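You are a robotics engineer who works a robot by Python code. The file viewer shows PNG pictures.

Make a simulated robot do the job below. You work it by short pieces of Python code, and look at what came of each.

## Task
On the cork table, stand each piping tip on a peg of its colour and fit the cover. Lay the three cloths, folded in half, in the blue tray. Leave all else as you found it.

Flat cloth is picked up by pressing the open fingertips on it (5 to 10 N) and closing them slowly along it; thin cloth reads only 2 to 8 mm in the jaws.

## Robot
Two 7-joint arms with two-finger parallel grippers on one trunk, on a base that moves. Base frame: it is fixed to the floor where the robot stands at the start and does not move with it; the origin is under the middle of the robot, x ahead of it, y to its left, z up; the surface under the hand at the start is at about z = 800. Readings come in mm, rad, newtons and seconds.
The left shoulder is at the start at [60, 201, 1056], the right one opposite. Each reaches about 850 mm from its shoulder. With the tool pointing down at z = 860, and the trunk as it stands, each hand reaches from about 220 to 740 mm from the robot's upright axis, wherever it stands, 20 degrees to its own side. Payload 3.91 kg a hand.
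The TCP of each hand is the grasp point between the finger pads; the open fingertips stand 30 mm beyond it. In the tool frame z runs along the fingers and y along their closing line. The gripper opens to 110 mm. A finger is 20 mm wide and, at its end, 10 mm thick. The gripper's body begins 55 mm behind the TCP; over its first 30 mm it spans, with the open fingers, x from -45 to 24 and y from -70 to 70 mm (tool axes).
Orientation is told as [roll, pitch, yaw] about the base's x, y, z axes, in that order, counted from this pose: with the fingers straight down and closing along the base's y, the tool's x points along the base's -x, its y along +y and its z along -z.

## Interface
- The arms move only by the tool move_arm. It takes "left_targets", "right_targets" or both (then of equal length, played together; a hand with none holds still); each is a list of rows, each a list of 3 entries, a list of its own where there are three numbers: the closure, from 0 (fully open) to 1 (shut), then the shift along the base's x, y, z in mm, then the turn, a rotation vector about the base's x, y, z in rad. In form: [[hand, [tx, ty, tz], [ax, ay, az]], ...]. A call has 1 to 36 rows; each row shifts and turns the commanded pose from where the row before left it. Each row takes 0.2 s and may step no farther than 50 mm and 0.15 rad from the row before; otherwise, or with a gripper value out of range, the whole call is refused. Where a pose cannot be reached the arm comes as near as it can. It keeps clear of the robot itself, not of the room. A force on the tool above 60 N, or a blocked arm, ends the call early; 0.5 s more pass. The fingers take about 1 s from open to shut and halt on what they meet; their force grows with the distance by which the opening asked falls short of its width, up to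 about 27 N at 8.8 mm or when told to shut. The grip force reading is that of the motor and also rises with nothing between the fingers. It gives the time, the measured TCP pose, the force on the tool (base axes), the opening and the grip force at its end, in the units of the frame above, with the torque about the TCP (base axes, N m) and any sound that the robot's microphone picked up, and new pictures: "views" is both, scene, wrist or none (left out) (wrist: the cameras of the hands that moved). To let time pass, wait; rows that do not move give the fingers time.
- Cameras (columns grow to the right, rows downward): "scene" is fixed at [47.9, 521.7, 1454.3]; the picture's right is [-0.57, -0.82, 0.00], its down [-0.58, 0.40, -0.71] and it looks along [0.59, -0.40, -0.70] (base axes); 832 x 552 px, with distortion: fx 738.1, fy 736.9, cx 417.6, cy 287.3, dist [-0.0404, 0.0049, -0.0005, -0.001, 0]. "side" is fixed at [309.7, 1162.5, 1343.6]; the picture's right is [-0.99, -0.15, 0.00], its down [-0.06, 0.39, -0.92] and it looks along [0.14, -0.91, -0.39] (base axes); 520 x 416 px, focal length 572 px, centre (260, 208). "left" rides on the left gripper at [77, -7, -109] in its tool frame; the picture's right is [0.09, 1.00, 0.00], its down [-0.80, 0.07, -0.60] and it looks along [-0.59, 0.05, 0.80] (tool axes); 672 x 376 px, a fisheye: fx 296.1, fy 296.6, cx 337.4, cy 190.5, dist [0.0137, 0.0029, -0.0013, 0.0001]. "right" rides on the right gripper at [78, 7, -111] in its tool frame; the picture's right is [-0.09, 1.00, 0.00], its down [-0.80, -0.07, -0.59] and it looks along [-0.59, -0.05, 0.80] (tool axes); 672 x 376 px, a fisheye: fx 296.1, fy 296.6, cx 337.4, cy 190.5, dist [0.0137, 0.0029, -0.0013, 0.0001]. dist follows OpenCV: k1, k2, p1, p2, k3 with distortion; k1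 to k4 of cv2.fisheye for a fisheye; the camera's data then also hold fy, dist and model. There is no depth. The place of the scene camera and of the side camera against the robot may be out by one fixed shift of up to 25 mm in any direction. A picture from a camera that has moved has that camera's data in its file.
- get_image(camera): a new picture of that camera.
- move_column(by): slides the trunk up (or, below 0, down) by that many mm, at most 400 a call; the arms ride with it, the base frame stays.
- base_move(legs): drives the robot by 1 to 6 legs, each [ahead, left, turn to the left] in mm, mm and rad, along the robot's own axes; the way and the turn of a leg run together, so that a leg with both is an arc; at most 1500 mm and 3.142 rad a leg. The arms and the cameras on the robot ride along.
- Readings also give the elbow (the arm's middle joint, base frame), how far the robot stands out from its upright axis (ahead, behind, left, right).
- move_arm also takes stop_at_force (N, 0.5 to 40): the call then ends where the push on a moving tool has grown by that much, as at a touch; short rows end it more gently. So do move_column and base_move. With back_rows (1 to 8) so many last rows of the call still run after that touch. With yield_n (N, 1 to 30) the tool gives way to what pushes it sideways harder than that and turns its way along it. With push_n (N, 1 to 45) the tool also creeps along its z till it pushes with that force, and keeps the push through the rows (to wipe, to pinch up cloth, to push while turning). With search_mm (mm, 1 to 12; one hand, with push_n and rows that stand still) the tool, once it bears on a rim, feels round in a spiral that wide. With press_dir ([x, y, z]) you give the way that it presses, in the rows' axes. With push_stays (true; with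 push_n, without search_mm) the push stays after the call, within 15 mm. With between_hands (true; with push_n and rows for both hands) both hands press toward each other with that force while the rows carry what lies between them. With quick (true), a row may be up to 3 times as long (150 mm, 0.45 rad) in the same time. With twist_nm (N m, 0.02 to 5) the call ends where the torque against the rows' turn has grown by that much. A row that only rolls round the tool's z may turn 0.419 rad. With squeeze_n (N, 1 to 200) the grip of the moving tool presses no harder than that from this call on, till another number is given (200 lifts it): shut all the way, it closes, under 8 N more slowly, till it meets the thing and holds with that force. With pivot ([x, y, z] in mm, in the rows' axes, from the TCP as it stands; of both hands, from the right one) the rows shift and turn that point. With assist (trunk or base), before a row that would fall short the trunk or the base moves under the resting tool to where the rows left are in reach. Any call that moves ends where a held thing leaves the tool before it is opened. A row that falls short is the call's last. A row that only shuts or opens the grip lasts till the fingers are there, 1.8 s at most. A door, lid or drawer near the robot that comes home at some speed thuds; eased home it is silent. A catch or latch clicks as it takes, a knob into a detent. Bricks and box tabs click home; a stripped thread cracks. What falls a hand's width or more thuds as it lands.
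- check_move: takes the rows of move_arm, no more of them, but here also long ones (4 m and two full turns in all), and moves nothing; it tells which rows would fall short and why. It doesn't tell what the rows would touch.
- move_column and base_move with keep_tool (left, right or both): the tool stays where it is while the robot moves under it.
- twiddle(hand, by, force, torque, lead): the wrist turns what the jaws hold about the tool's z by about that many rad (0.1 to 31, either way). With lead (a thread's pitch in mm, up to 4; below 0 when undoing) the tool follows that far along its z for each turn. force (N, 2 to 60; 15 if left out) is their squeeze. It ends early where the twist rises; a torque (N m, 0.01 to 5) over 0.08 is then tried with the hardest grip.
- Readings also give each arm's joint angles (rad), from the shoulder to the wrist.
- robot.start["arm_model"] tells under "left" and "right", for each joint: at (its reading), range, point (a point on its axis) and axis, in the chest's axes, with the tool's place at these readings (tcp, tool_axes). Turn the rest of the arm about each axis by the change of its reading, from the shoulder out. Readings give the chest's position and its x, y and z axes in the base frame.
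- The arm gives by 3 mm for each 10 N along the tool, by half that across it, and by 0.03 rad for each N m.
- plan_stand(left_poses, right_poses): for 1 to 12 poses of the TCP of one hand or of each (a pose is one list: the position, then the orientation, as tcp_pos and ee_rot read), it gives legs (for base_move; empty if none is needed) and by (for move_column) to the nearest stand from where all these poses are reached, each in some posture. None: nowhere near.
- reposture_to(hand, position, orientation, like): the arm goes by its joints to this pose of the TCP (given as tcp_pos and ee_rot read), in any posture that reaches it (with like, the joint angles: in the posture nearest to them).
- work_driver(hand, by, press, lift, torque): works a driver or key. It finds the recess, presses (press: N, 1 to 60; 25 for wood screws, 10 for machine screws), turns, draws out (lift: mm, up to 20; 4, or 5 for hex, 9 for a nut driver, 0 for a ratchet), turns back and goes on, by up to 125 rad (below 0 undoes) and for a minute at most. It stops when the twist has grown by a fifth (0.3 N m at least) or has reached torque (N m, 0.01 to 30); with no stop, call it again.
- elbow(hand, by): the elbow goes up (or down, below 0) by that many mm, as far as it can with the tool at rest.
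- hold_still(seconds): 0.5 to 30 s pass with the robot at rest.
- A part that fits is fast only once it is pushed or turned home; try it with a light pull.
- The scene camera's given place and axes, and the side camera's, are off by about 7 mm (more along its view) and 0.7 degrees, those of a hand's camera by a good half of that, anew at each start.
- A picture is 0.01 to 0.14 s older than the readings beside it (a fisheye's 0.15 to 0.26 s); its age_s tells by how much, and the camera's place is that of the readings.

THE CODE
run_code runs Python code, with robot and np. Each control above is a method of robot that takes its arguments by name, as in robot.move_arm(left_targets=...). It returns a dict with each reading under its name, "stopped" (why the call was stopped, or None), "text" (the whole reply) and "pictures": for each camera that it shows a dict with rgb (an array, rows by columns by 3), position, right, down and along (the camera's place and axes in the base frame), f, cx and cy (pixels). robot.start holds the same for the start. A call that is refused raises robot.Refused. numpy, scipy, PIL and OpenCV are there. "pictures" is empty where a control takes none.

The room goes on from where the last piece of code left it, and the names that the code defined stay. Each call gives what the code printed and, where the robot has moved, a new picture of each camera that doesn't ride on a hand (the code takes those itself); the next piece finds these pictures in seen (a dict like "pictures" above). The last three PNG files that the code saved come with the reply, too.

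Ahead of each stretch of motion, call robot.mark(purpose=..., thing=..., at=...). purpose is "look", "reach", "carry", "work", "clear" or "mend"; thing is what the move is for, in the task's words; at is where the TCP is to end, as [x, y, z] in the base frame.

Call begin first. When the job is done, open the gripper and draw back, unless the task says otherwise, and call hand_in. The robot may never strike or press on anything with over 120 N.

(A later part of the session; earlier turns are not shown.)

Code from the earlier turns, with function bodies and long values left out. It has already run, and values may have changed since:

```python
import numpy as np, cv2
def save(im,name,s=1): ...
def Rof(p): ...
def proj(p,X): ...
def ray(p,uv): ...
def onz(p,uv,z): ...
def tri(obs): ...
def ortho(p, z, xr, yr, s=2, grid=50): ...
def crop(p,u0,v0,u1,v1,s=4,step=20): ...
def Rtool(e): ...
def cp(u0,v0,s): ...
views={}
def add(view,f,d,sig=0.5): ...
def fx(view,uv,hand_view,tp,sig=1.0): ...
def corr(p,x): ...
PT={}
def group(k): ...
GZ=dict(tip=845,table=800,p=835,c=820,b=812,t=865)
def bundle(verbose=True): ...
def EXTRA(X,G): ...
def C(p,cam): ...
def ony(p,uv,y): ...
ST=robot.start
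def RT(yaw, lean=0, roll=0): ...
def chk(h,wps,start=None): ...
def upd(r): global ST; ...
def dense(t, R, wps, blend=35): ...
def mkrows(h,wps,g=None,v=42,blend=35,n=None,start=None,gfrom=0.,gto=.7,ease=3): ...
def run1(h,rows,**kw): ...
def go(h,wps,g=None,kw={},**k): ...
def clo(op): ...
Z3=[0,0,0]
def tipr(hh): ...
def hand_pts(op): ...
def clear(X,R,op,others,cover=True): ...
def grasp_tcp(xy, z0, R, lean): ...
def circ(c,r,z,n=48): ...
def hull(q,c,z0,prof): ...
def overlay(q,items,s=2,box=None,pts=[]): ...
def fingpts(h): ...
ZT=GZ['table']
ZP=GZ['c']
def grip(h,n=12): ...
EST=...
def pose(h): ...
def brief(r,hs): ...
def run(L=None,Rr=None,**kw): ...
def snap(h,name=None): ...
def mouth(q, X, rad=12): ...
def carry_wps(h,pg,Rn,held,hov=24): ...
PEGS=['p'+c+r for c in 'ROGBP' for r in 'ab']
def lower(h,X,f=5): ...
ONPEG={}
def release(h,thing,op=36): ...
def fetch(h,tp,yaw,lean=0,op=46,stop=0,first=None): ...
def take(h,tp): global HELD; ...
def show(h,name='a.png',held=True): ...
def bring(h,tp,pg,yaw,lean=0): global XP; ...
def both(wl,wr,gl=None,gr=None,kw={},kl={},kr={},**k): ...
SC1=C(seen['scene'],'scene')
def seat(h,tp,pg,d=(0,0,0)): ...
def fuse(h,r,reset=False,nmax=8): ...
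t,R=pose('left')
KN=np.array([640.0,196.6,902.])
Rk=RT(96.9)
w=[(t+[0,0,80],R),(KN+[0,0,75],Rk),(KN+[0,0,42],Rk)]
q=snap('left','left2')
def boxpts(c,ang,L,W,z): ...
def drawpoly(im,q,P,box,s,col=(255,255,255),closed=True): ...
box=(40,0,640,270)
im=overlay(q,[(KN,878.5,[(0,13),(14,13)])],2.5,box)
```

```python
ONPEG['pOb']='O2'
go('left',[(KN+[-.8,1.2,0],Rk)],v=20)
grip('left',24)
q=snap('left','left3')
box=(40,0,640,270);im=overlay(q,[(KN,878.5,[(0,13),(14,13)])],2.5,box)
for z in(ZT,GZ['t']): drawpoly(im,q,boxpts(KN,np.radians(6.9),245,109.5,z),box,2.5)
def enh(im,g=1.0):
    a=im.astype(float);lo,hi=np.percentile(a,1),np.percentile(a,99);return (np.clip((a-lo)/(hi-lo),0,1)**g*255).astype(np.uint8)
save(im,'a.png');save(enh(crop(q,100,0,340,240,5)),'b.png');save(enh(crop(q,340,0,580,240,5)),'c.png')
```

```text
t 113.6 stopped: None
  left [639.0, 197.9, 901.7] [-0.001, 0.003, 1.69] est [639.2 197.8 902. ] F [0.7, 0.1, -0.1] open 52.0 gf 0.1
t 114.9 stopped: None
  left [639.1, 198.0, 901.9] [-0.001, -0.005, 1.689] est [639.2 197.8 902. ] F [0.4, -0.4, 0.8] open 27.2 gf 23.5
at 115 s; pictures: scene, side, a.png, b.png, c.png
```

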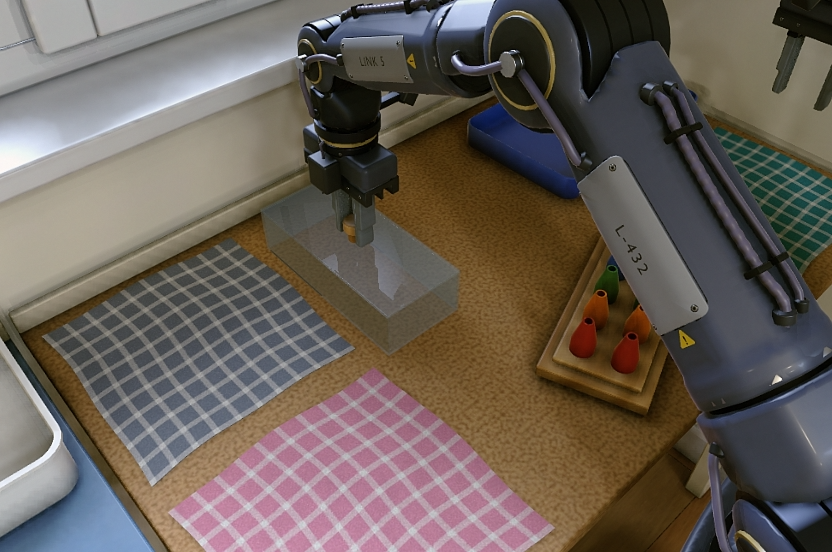

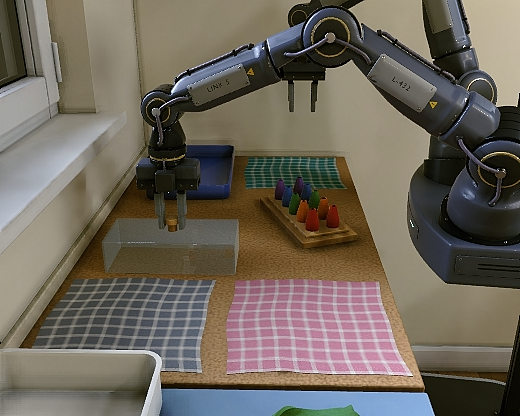

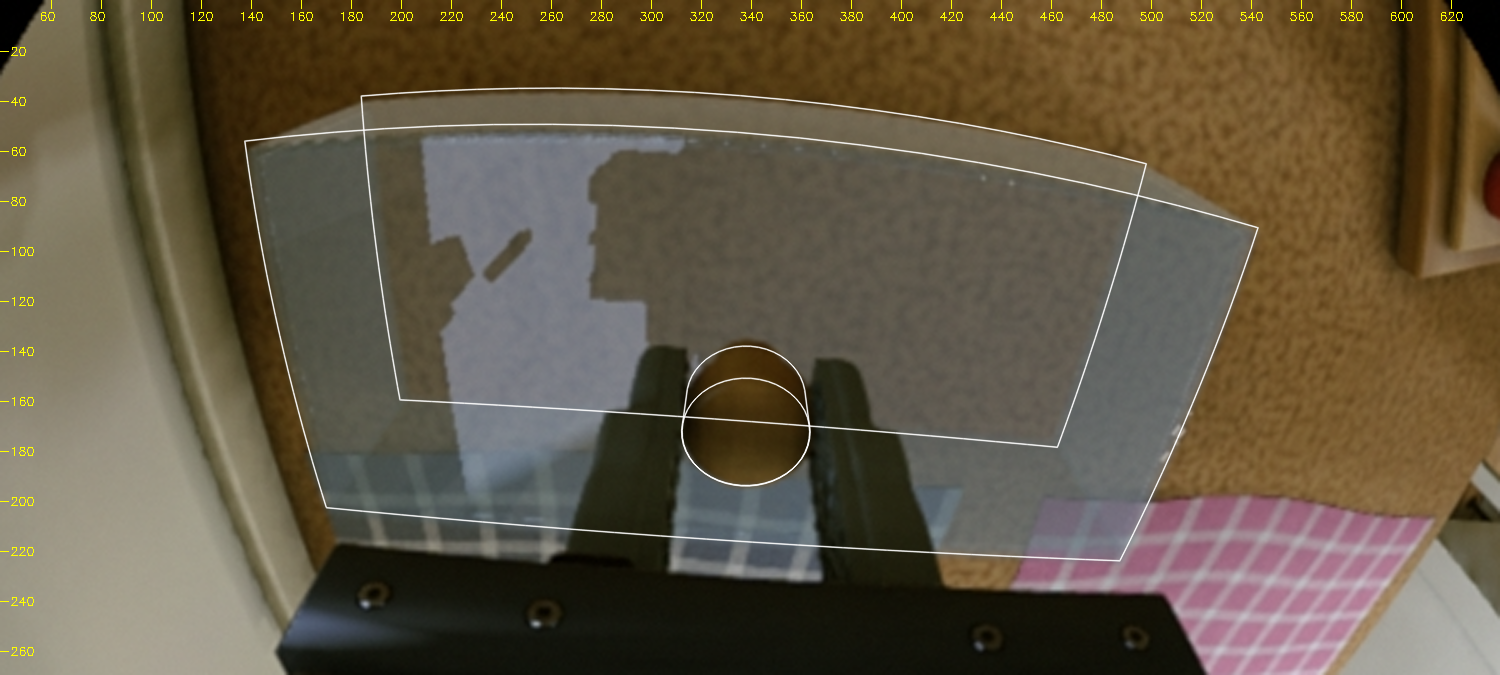

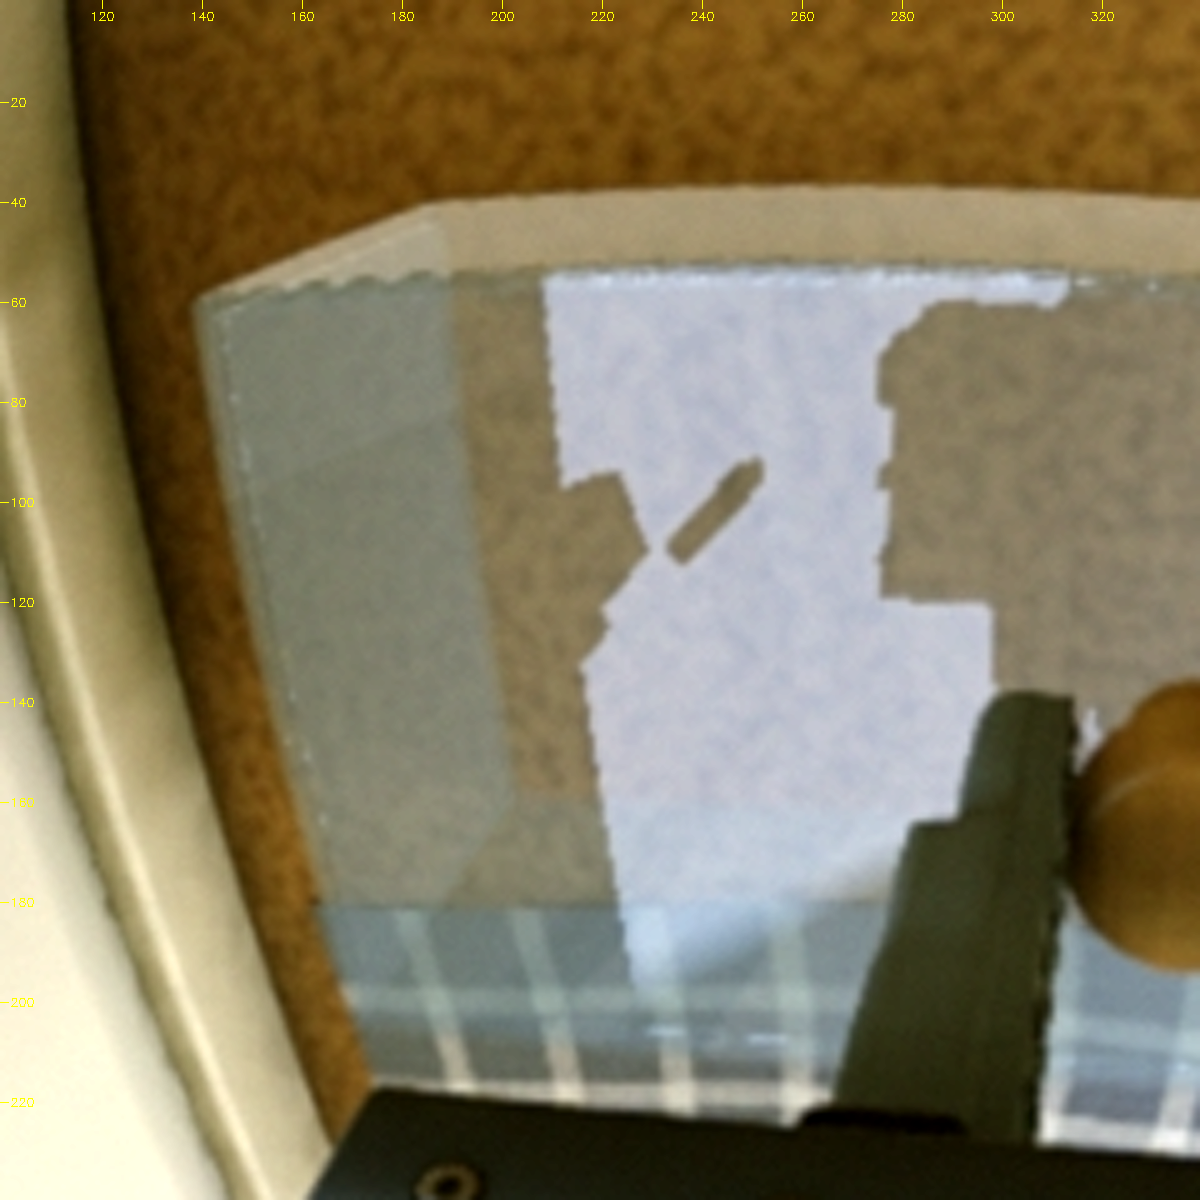

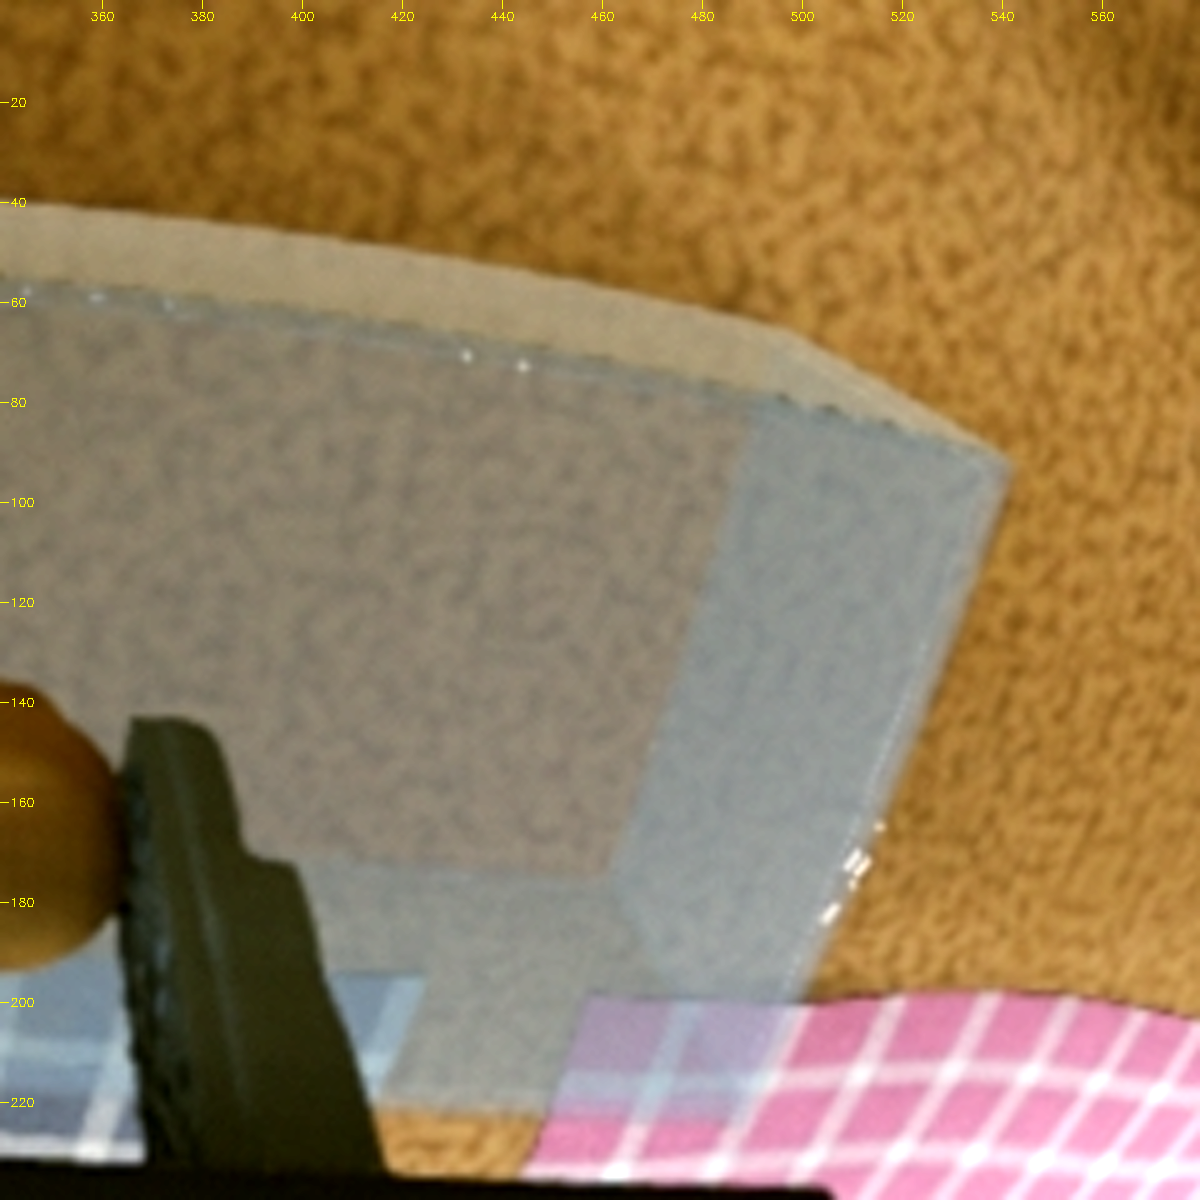

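```python
fa=cp(100,0,5);fb=cp(340,0,5)
top=onz(q,[fa(195,298),fb(1013,460),fb(742,1125)],GZ['t']);bot=onz(q,[fa(432,203),fb(790,328)],ZT);inn=onz(q,[fa(515,797),fb(610,878)],ZT)
print(top.round(1),bot.round(1),inn.round(1),sep='\n')
an=lambda a,b:np.degrees(np.arctan2(a[1]-b[1],a[0]-b[0]))
print(an(top[0],top[1]),an(bot[0],bot[1]),an(*inn),np.linalg.norm(top[0]-top[1]),np.linalg.norm(top[2]-top[1]),np.linalg.norm(bot[0]-bot[1]),np.linalg.norm(inn[0]-inn[1]))
print('centre',(top[0]+top[2])/2,(bot.sum(0)+inn.sum(0))/4)
PC=np.mean([PT[k] for k in PEGS],0);print(PC,np.mean([PT[k] for k in['cRa','cRb','cPa','cPb']],0),an(PT['pRa']+PT['pRb'],PT['pPa']+PT['pPb']),an(PT['cRa']+PT['cRb'],PT['cPa']+PT['cPb']),an(PT['bRa']+PT['bRb'],PT['bPa']+PT['bPb']))
```

```text
[[767.4 158.9 862.9]
 [525.1 128.2 862.9]
 [511.  236.8 862.9]]
[[766.4 158.6 799.8]
 [525.4 127.7 799.8]]
[[751.9 264.5 799.8]
 [514.5 233.  799.8]]
7.216881771291485 7.301896608320433 7.570115323735108 244.22996330212925 109.51254727018362 242.98379595789487 239.4961430006088
centre [639.21415558 197.85491801 862.87742829] [639.55956318 195.9733986  799.75109326]
[404.92140235 -25.96151263 837.97245054] [404.05946385 -25.30079449 822.87009271] 118.16078930877035 118.44791722857919 118.50485113447958
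at 115 s; pictures: none, as the robot has not moved
```

```python
t,R=pose('left');CH=R.T@(np.array([639.4,197.0,ZT])-t);print(CH)
Rc=RT(27.85);PCc=np.array([404.6,-25.7,GZ['b']+.8]);XC=PCc-Rc@CH;print(XC)
robot.mark(purpose='carry',thing='cover',at=XC.tolist())
go('left',[(t+[0,0,45],R),(np.array([520,90,995.]),RT(60)),(XC+[0,0,80],Rc),(XC+[0,0,62],Rc)],blend=30,v=34)
def showcover(name='a.png'):
    q=snap('left');t,R=pose('left');c=t+R@CH;yaw=np.arctan2(-R[1,0],-R[0,0])-np.radians(89.55)
    box=(40,0,640,270);im=crop(q,*box,2.5)
    drawpoly(im,q,boxpts(c,yaw,244,109.3,c[2]),box,2.5);drawpoly(im,q,boxpts(c,yaw,244,109.3,c[2]+63),box,2.5)
    drawpoly(im,q,boxpts(PCc,np.radians(-61.7),235,98.2,ZP+.5),box,2.5,(255,255,0))
    save(im,name);save(enh(crop(q,*box,2.5)),'b.png');return q
q=showcover()
```

```text
[  0.88831112  -0.10860598 102.20336348]
[405.33468508 -25.18899145 917.52342104]
t 118.3 stopped: None
  left [405.3, -26.8, 978.6] [0.003, 0.002, 0.483] est [405.3 -25.4 979.4] F [0.6, 0.5, -2.3] open 27.1 gf 23.8
at 118 s; pictures: scene, side, a.png, b.png
```

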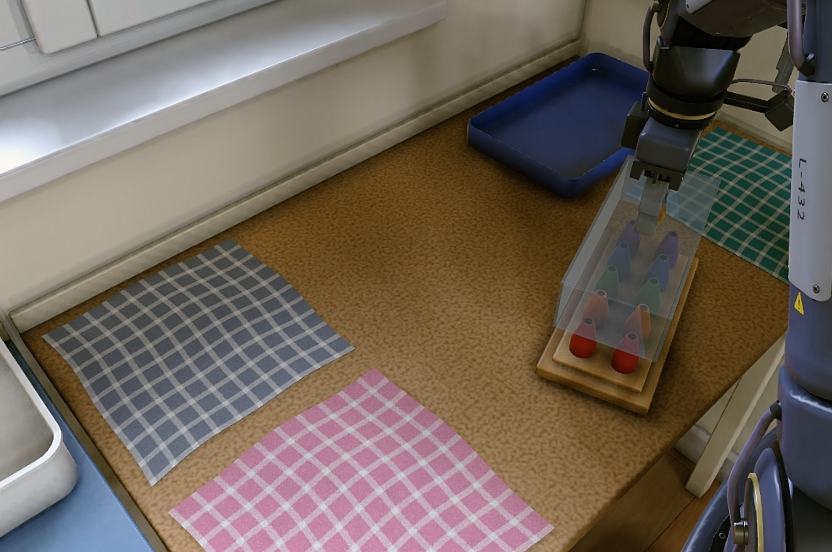

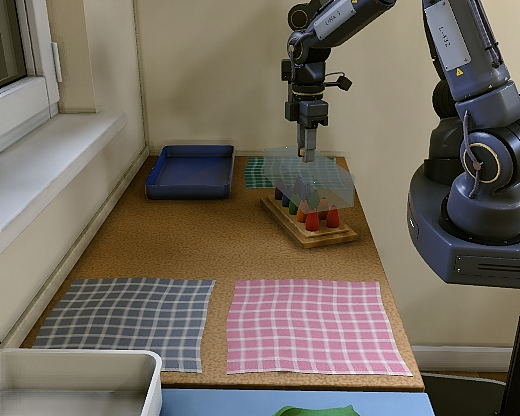

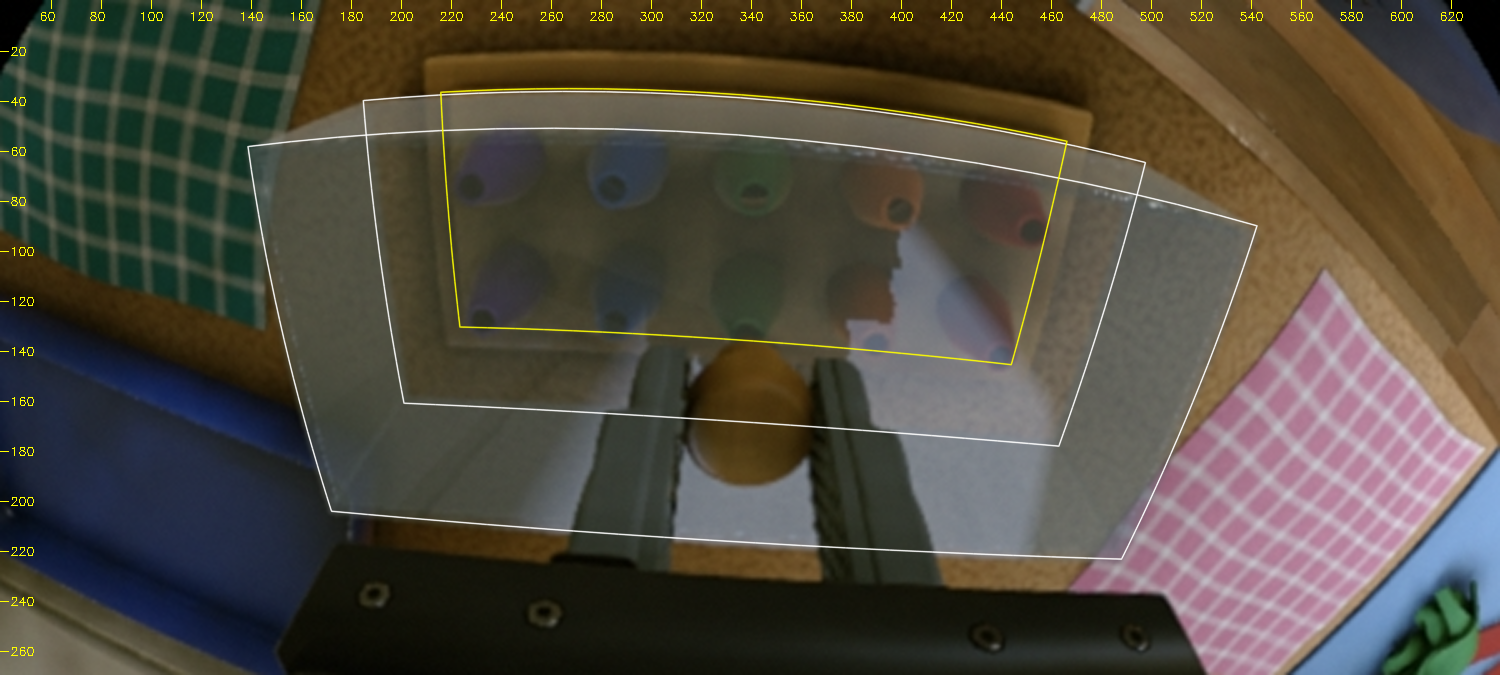

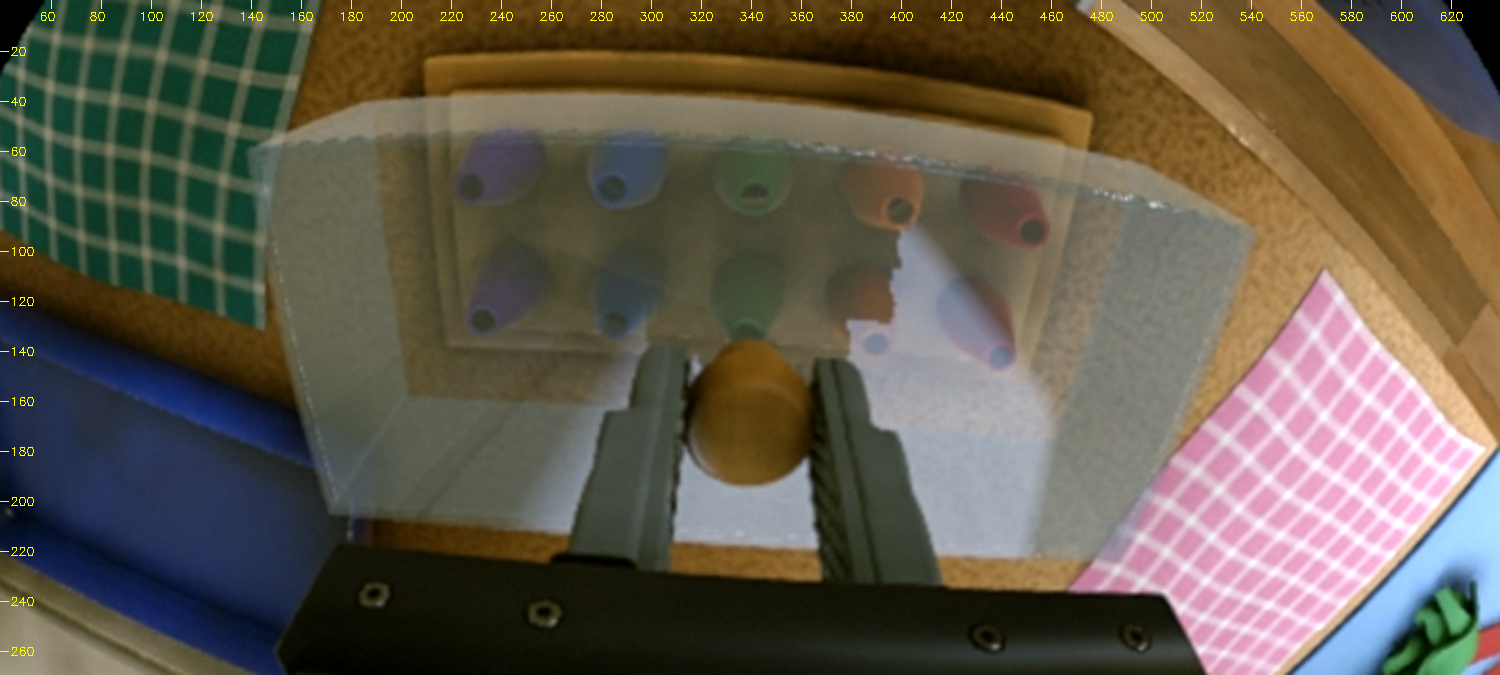

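```python
go('left',[(XC+[0,0,14],Rc)],v=16)
q=showcover()
save(np.hstack([enh(crop(q,150,20,260,200,6)),enh(crop(q,420,20,530,200,6))]),'b.png')
```

```text
t 119.7 stopped: None
  left [405.8, -25.3, 930.4] [0.003, 0.0, 0.485] est [405.4 -25.2 931.4] F [0.2, 0.7, -2.8] open 27.1 gf 23.7
at 120 s; pictures: scene, side, a.png, b.png
```

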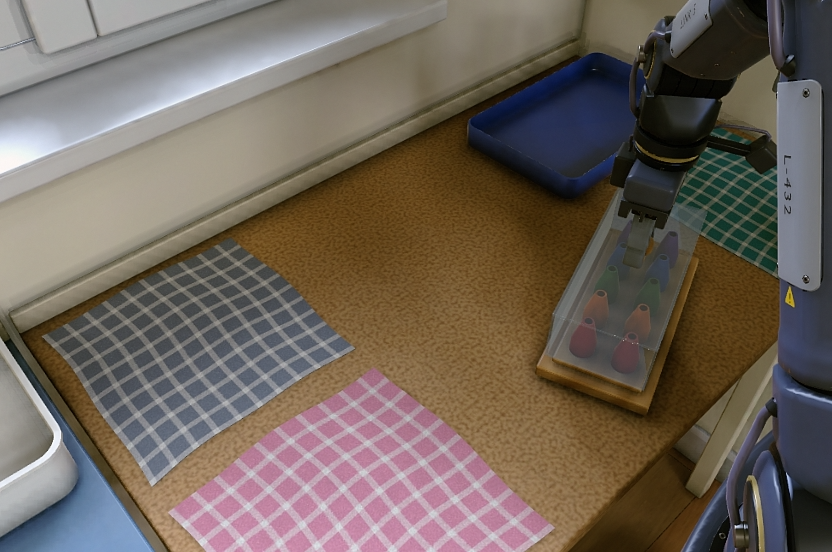

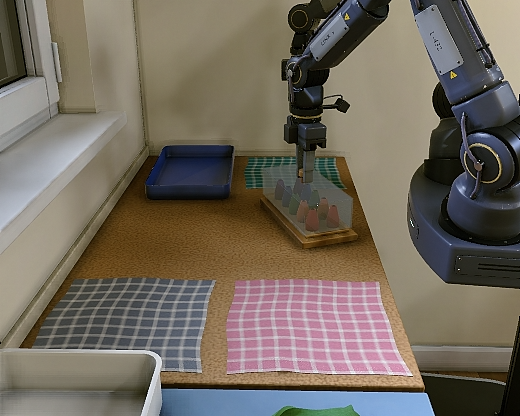

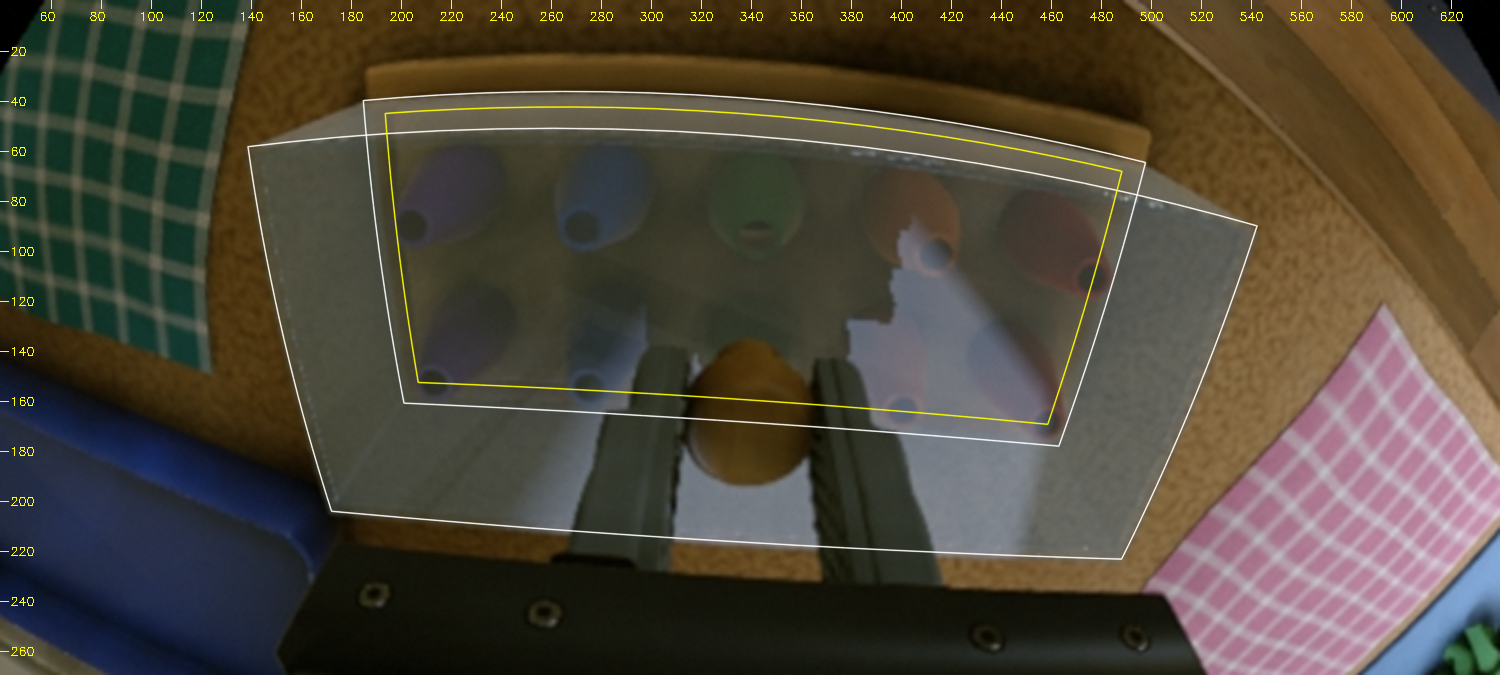

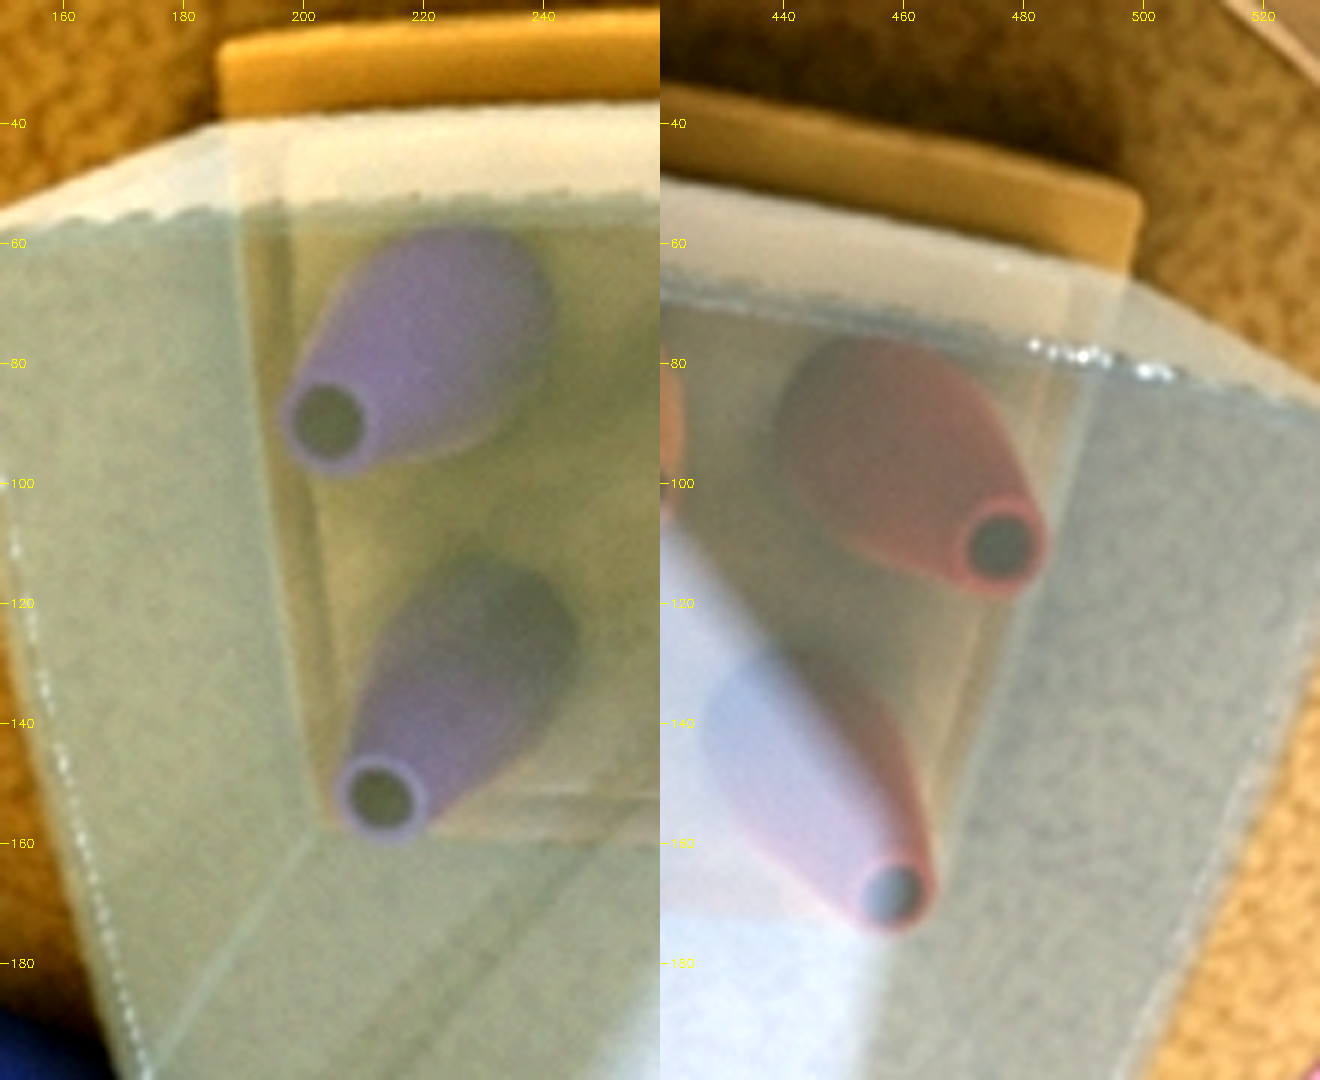

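```python
t,R=pose('left');c=t+R@CH
e=np.array([np.cos(np.radians(-61.7)),np.sin(np.radians(-61.7)),0]);n=np.array([-e[1],e[0],0])
fa=cp(150,20,6);fb=lambda X,Y:cp(420,20,6)(X-660,Y)
def loc(uv,z): P=onz(q,uv,z)-c;return np.stack([P@e,P@n],1).round(1).tolist()
print('base near corners',loc([fa(218,42),fb(1143,192)],GZ['b']+.5))
print('plinth ends',loc([fa(294,270),fa(331,690),fb(1052,410),fb(937,780)],ZP+.5),'far edge',loc([fa(560,793)],ZP+.5))
print('cover inner ends',loc([fa(248,270),fa(303,690),fb(1070,410),fb(962,780)],c[2]),'far',loc([fa(560,842)],c[2]),'near outer',loc([fa(300,117),fb(1060,262)],c[2]))
print(np.linalg.norm(PT['bRa']-PT['bRb']),np.linalg.norm(PT['bPa']-PT['bPb']))
```

```text
base near corners [[127.6, -63.9], [-129.5, -64.4]]
plinth ends [[114.5, -32.7], [116.7, 30.6], [-119.1, -31.9], [-118.1, 27.6]] far edge [[81.8, 46.7]]
cover inner ends [[118.5, -34.3], [118.4, 27.8], [-118.5, -33.7], [-118.9, 24.3]] far [[80.7, 51.6]] near outer [[109.2, -54.3], [-111.4, -53.5]]
123.75888752555443 123.66672704184661
at 120 s; pictures: none, as the robot has not moved
```

```python
d=-1.2*e-1.6*n
rows=[[1,[d[0],d[1],-1],Z3]]+[[1,[0,0,-a],Z3] for a in(2.5,2.5,2.5,2,1.5,1,1,.8,.8,.8,.8,.8)]
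r=run1('left',rows,stop_at_force=7)
t,R=pose('left');print('bottom',(t+R@CH)[2],ST['left_ft_torque'])
q=showcover()
save(np.hstack([crop(C(robot.get_image(camera='scene')['pictures']['scene'],'scene'),520,180,720,430,3.6),crop(C(robot.get_image(camera='side')['pictures']['side'],'side'),250,150,370,270,7.5)]),'b.png')
```

```text
(pose of left taken from the reading; off by [ 1.9 -0.6  7.8] [-0.003 -0.002  0.   ] )
t 122.1 stopped: stopped in row 10 (left hand): the force on the tool changed by as much as was asked; the commanded pose now lies on the row's line, as far along as the tool got
  left [405.3, -25.5, 921.2] [-0.003, -0.001, 0.486] est [405.3 -25.5 921.2] F [0.6, -0.3, -1.6] open 27.1 gf 23.9
   ["stopped in row 10 (left hand): the force on the tool changed by as much as was asked; the commanded pose now lies on the row's line, as far along as the tool got"]
bottom 818.9965850408911 [-0.16, -0.13, -0.01]
at 122 s; pictures: scene, side, a.png, b.png
```

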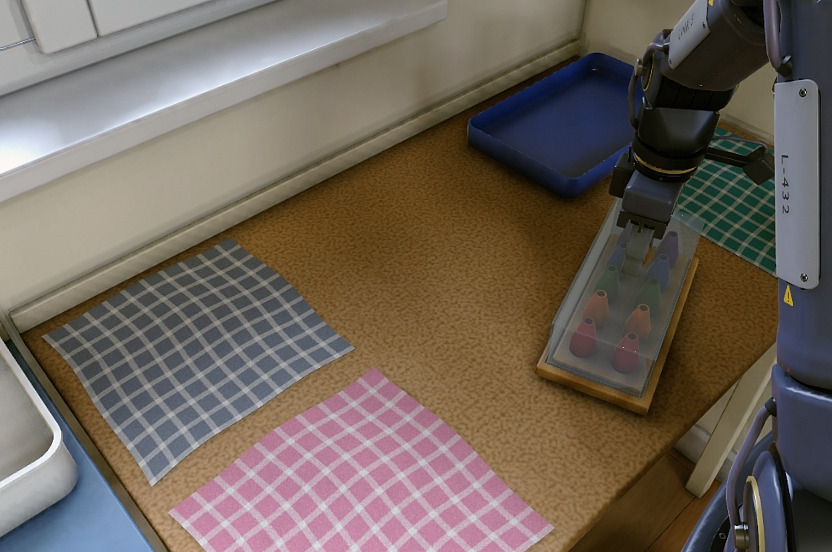

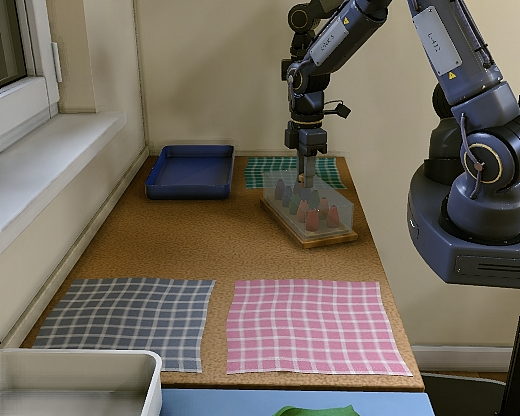

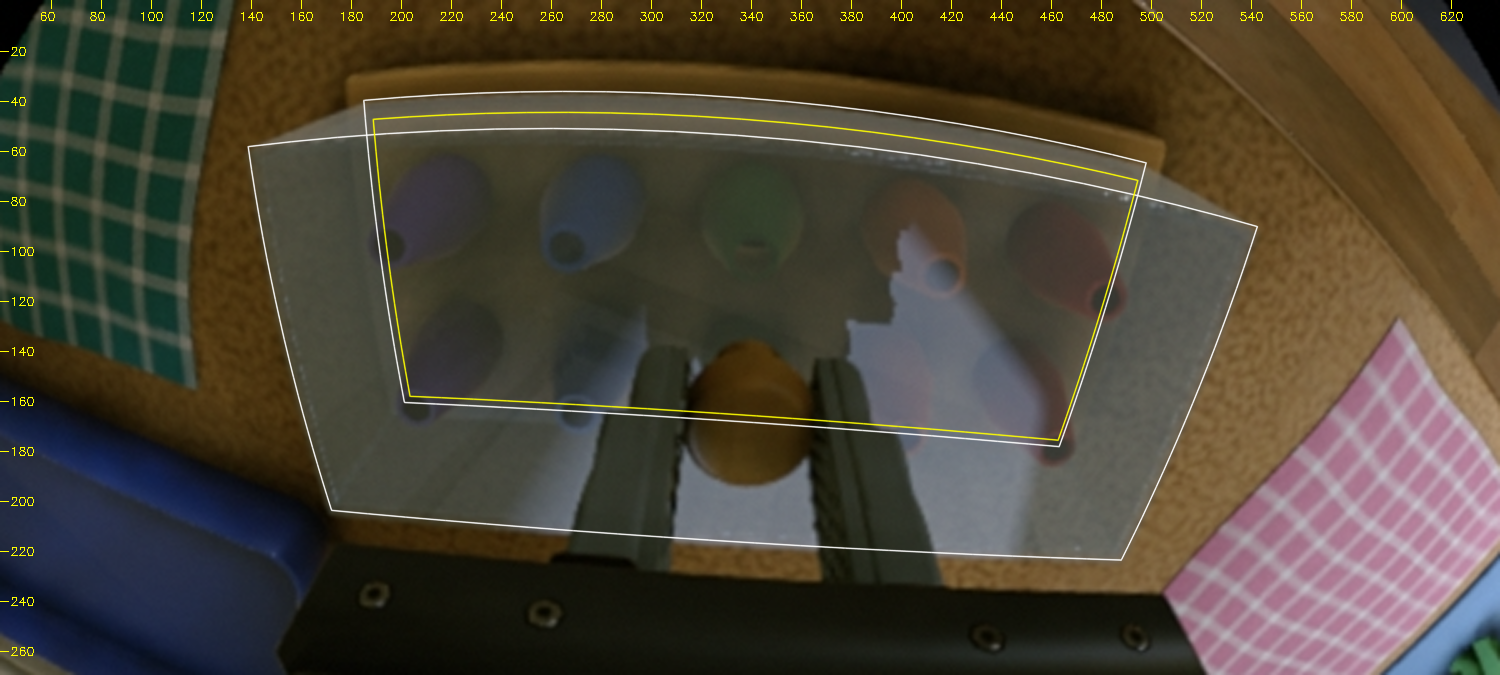

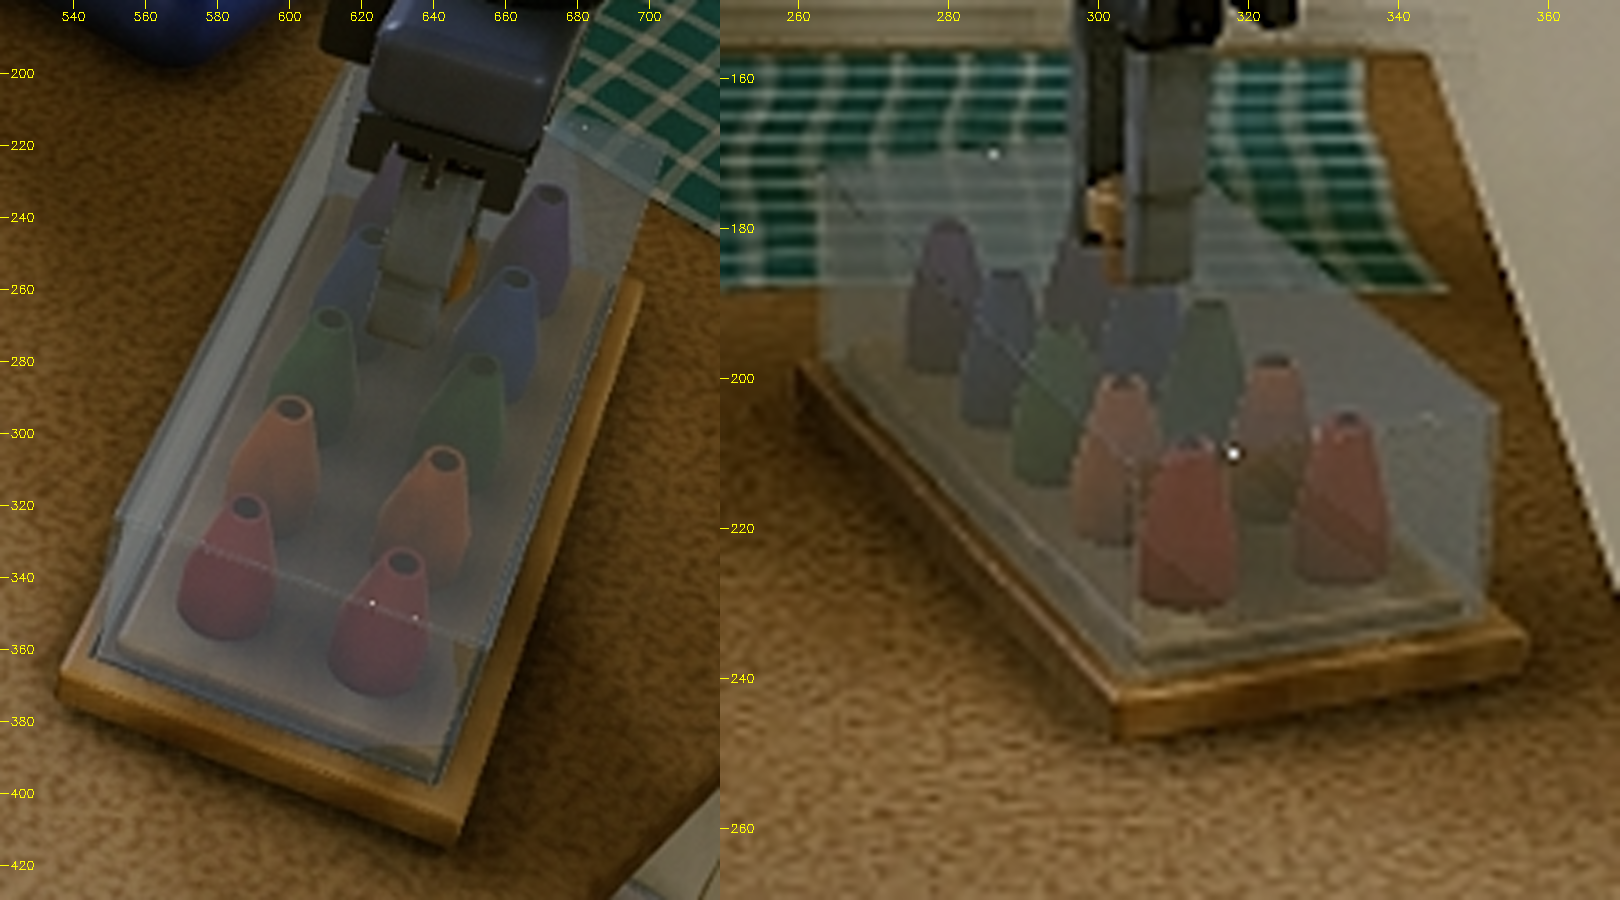

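```python
t,R=pose('left');robot.mark(purpose='work',thing='cover',at=(t+[0,0,-3]).tolist())
r=run1('left',[[1,[0,0,-1.2],Z3]]*4,stop_at_force=14)
print(ST['left_ft_torque'])
q=showcover()
```

```text
t 123.1 stopped: None
  left [403.5, -24.1, 919.9] [-0.003, -0.001, 0.486] est [404.4 -24.8 918.1] F [-0.5, 0.7, 10.0] open 27.1 gf 24.1
[0.05, 0.0, 0.04]
at 123 s; pictures: scene, side, a.png, b.png
```

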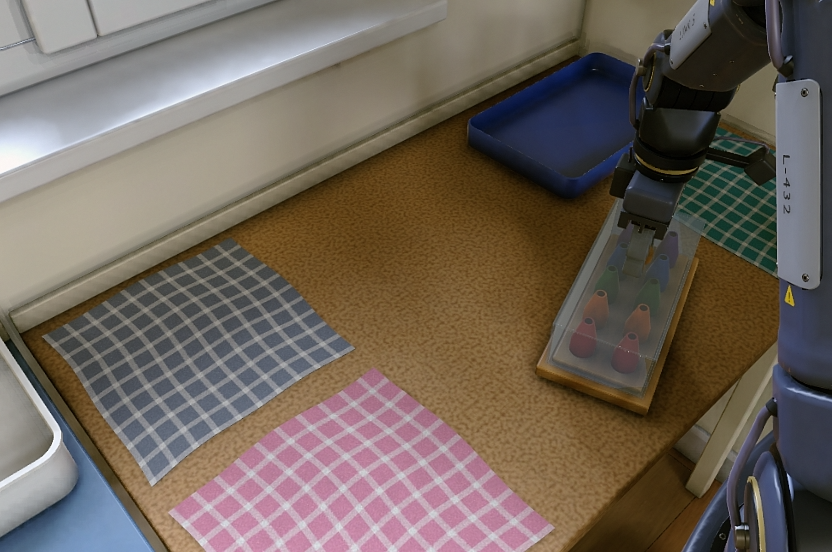

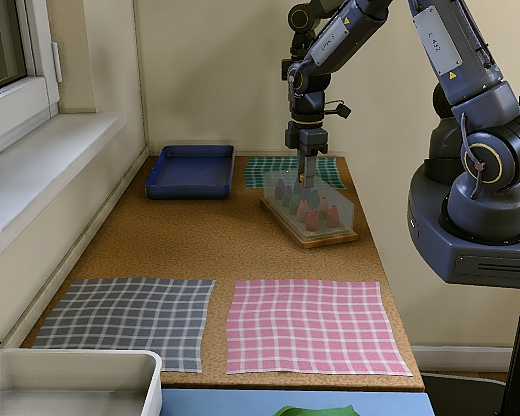

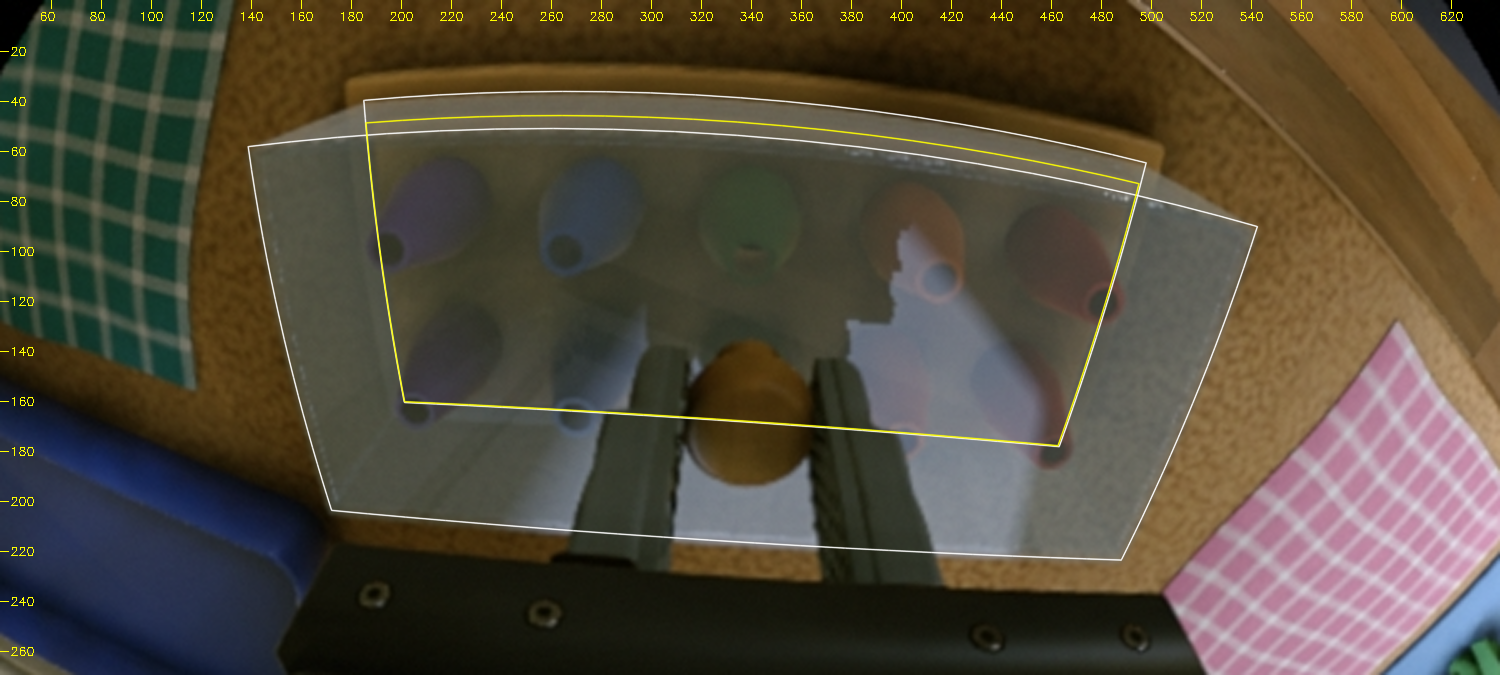

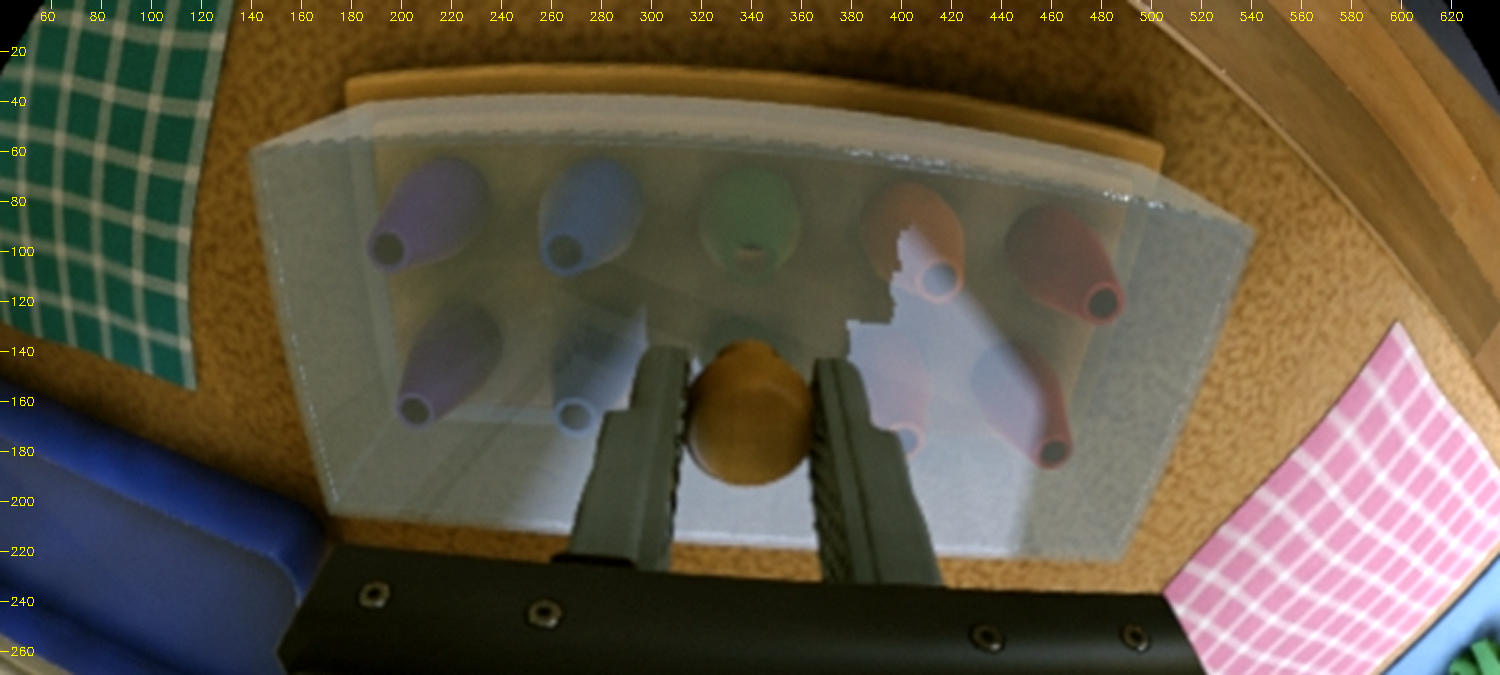

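```python
EST['left'][0]=np.array([404.0,-24.6,916.6]);EST['left'][2]=3
SC2=C(seen['scene'],'scene');SD2=C(seen['side'],'side');QR3=C(views['right3']['p'],'right')
TA=np.radians(7.6);EX=np.array([np.cos(TA),np.sin(TA),0]);EY=np.array([-np.sin(TA),np.cos(TA),0]);EZ=np.array([0,0,1.])
def T2B(u,v,z): return u*EX+v*EY+z*EZ
def B2T(X): X=np.atleast_2d(X);return np.stack([X@EX,X@EY,X[:,2]],1)
def orthoT(p,z,ur,vr,s=2,grid=50):
    us=np.arange(ur[1],ur[0],-1/s);vs=np.arange(vr[1],vr[0],-1/s);V,U=np.meshgrid(vs,us)
    X=U.reshape(-1,1)*EX+V.reshape(-1,1)*EY+z*EZ;uv=proj(p,X).astype(np.float32)
    im=np.ascontiguousarray(cv2.remap(p['rgb'],uv[:,0].reshape(U.shape),uv[:,1].reshape(U.shape),cv2.INTER_CUBIC))
    im=(255*(im/255.)**.75).astype(np.uint8);ov=im.copy()
    xs=range(int(np.ceil(ur[0]/grid))*grid,int(ur[1]),grid);ys=range(int(np.ceil(vr[0]/grid))*grid,int(vr[1]),grid)
    for x in xs: r=int((ur[1]-x)*s);cv2.line(ov,(0,r),(im.shape[1],r),(255,255,0),1)
    for y in ys: c=int((vr[1]-y)*s);cv2.line(ov,(c,0),(c,im.shape[0]),(255,255,0),1)
    im=cv2.addWeighted(ov,.4,im,.6,0)
    for x in xs: cv2.putText(im,str(x),(2,int((ur[1]-x)*s)-2),0,.45,(255,255,255),1)
    for y in ys: cv2.putText(im,str(y),(int((vr[1]-y)*s)+2,12),0,.45,(255,255,255),1)
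    return im
save(np.hstack([orthoT(QR3,801,(230,900),(-600,-170),1.6),orthoT(SC2,801,(230,900),(-600,-170),1.6)]),'a.png')
save(np.hstack([orthoT(SC2,801,(230,900),(140,520),1.6),orthoT(SD2,801,(230,900),(140,520),1.6)]),'b.png')
save(np.hstack([orthoT(QR3,838,(520,900),(-600,-170),1.8),orthoT(SC1,838,(520,900),(-600,-170),1.8)]),'c.png')
for k in PT:
    if group(k)=='table': print(k,B2T(PT[k])[0].round())
print('stand',B2T([PT[k] for k in['bRa','bRb','bPa','bPb']]).round())
```

```text
greenFL [ 541. -281.  800.]
greenNL [ 280. -282.  800.]
greenNR [ 285. -538.  800.]
greyFL [832. 447. 800.]
greyFR [838. 191. 800.]
greyNL [569. 446. 800.]
greyNR [574. 187. 800.]
pinkFL [533. 448. 800.]
pinkFR [538. 190. 800.]
pinkNL [271. 447. 800.]
pinkNR [275. 188. 800.]
uFL [782. 163. 799.]
uNL [538. 166. 800.]
uNR [537.  57. 800.]
greenFR [ 542. -534.  800.]
stand [[ 409.   65.  814.]
 [ 293.   21.  815.]
 [ 501. -177.  815.]
 [ 386. -222.  815.]]
at 123 s; pictures: a.png, b.png, c.png
```

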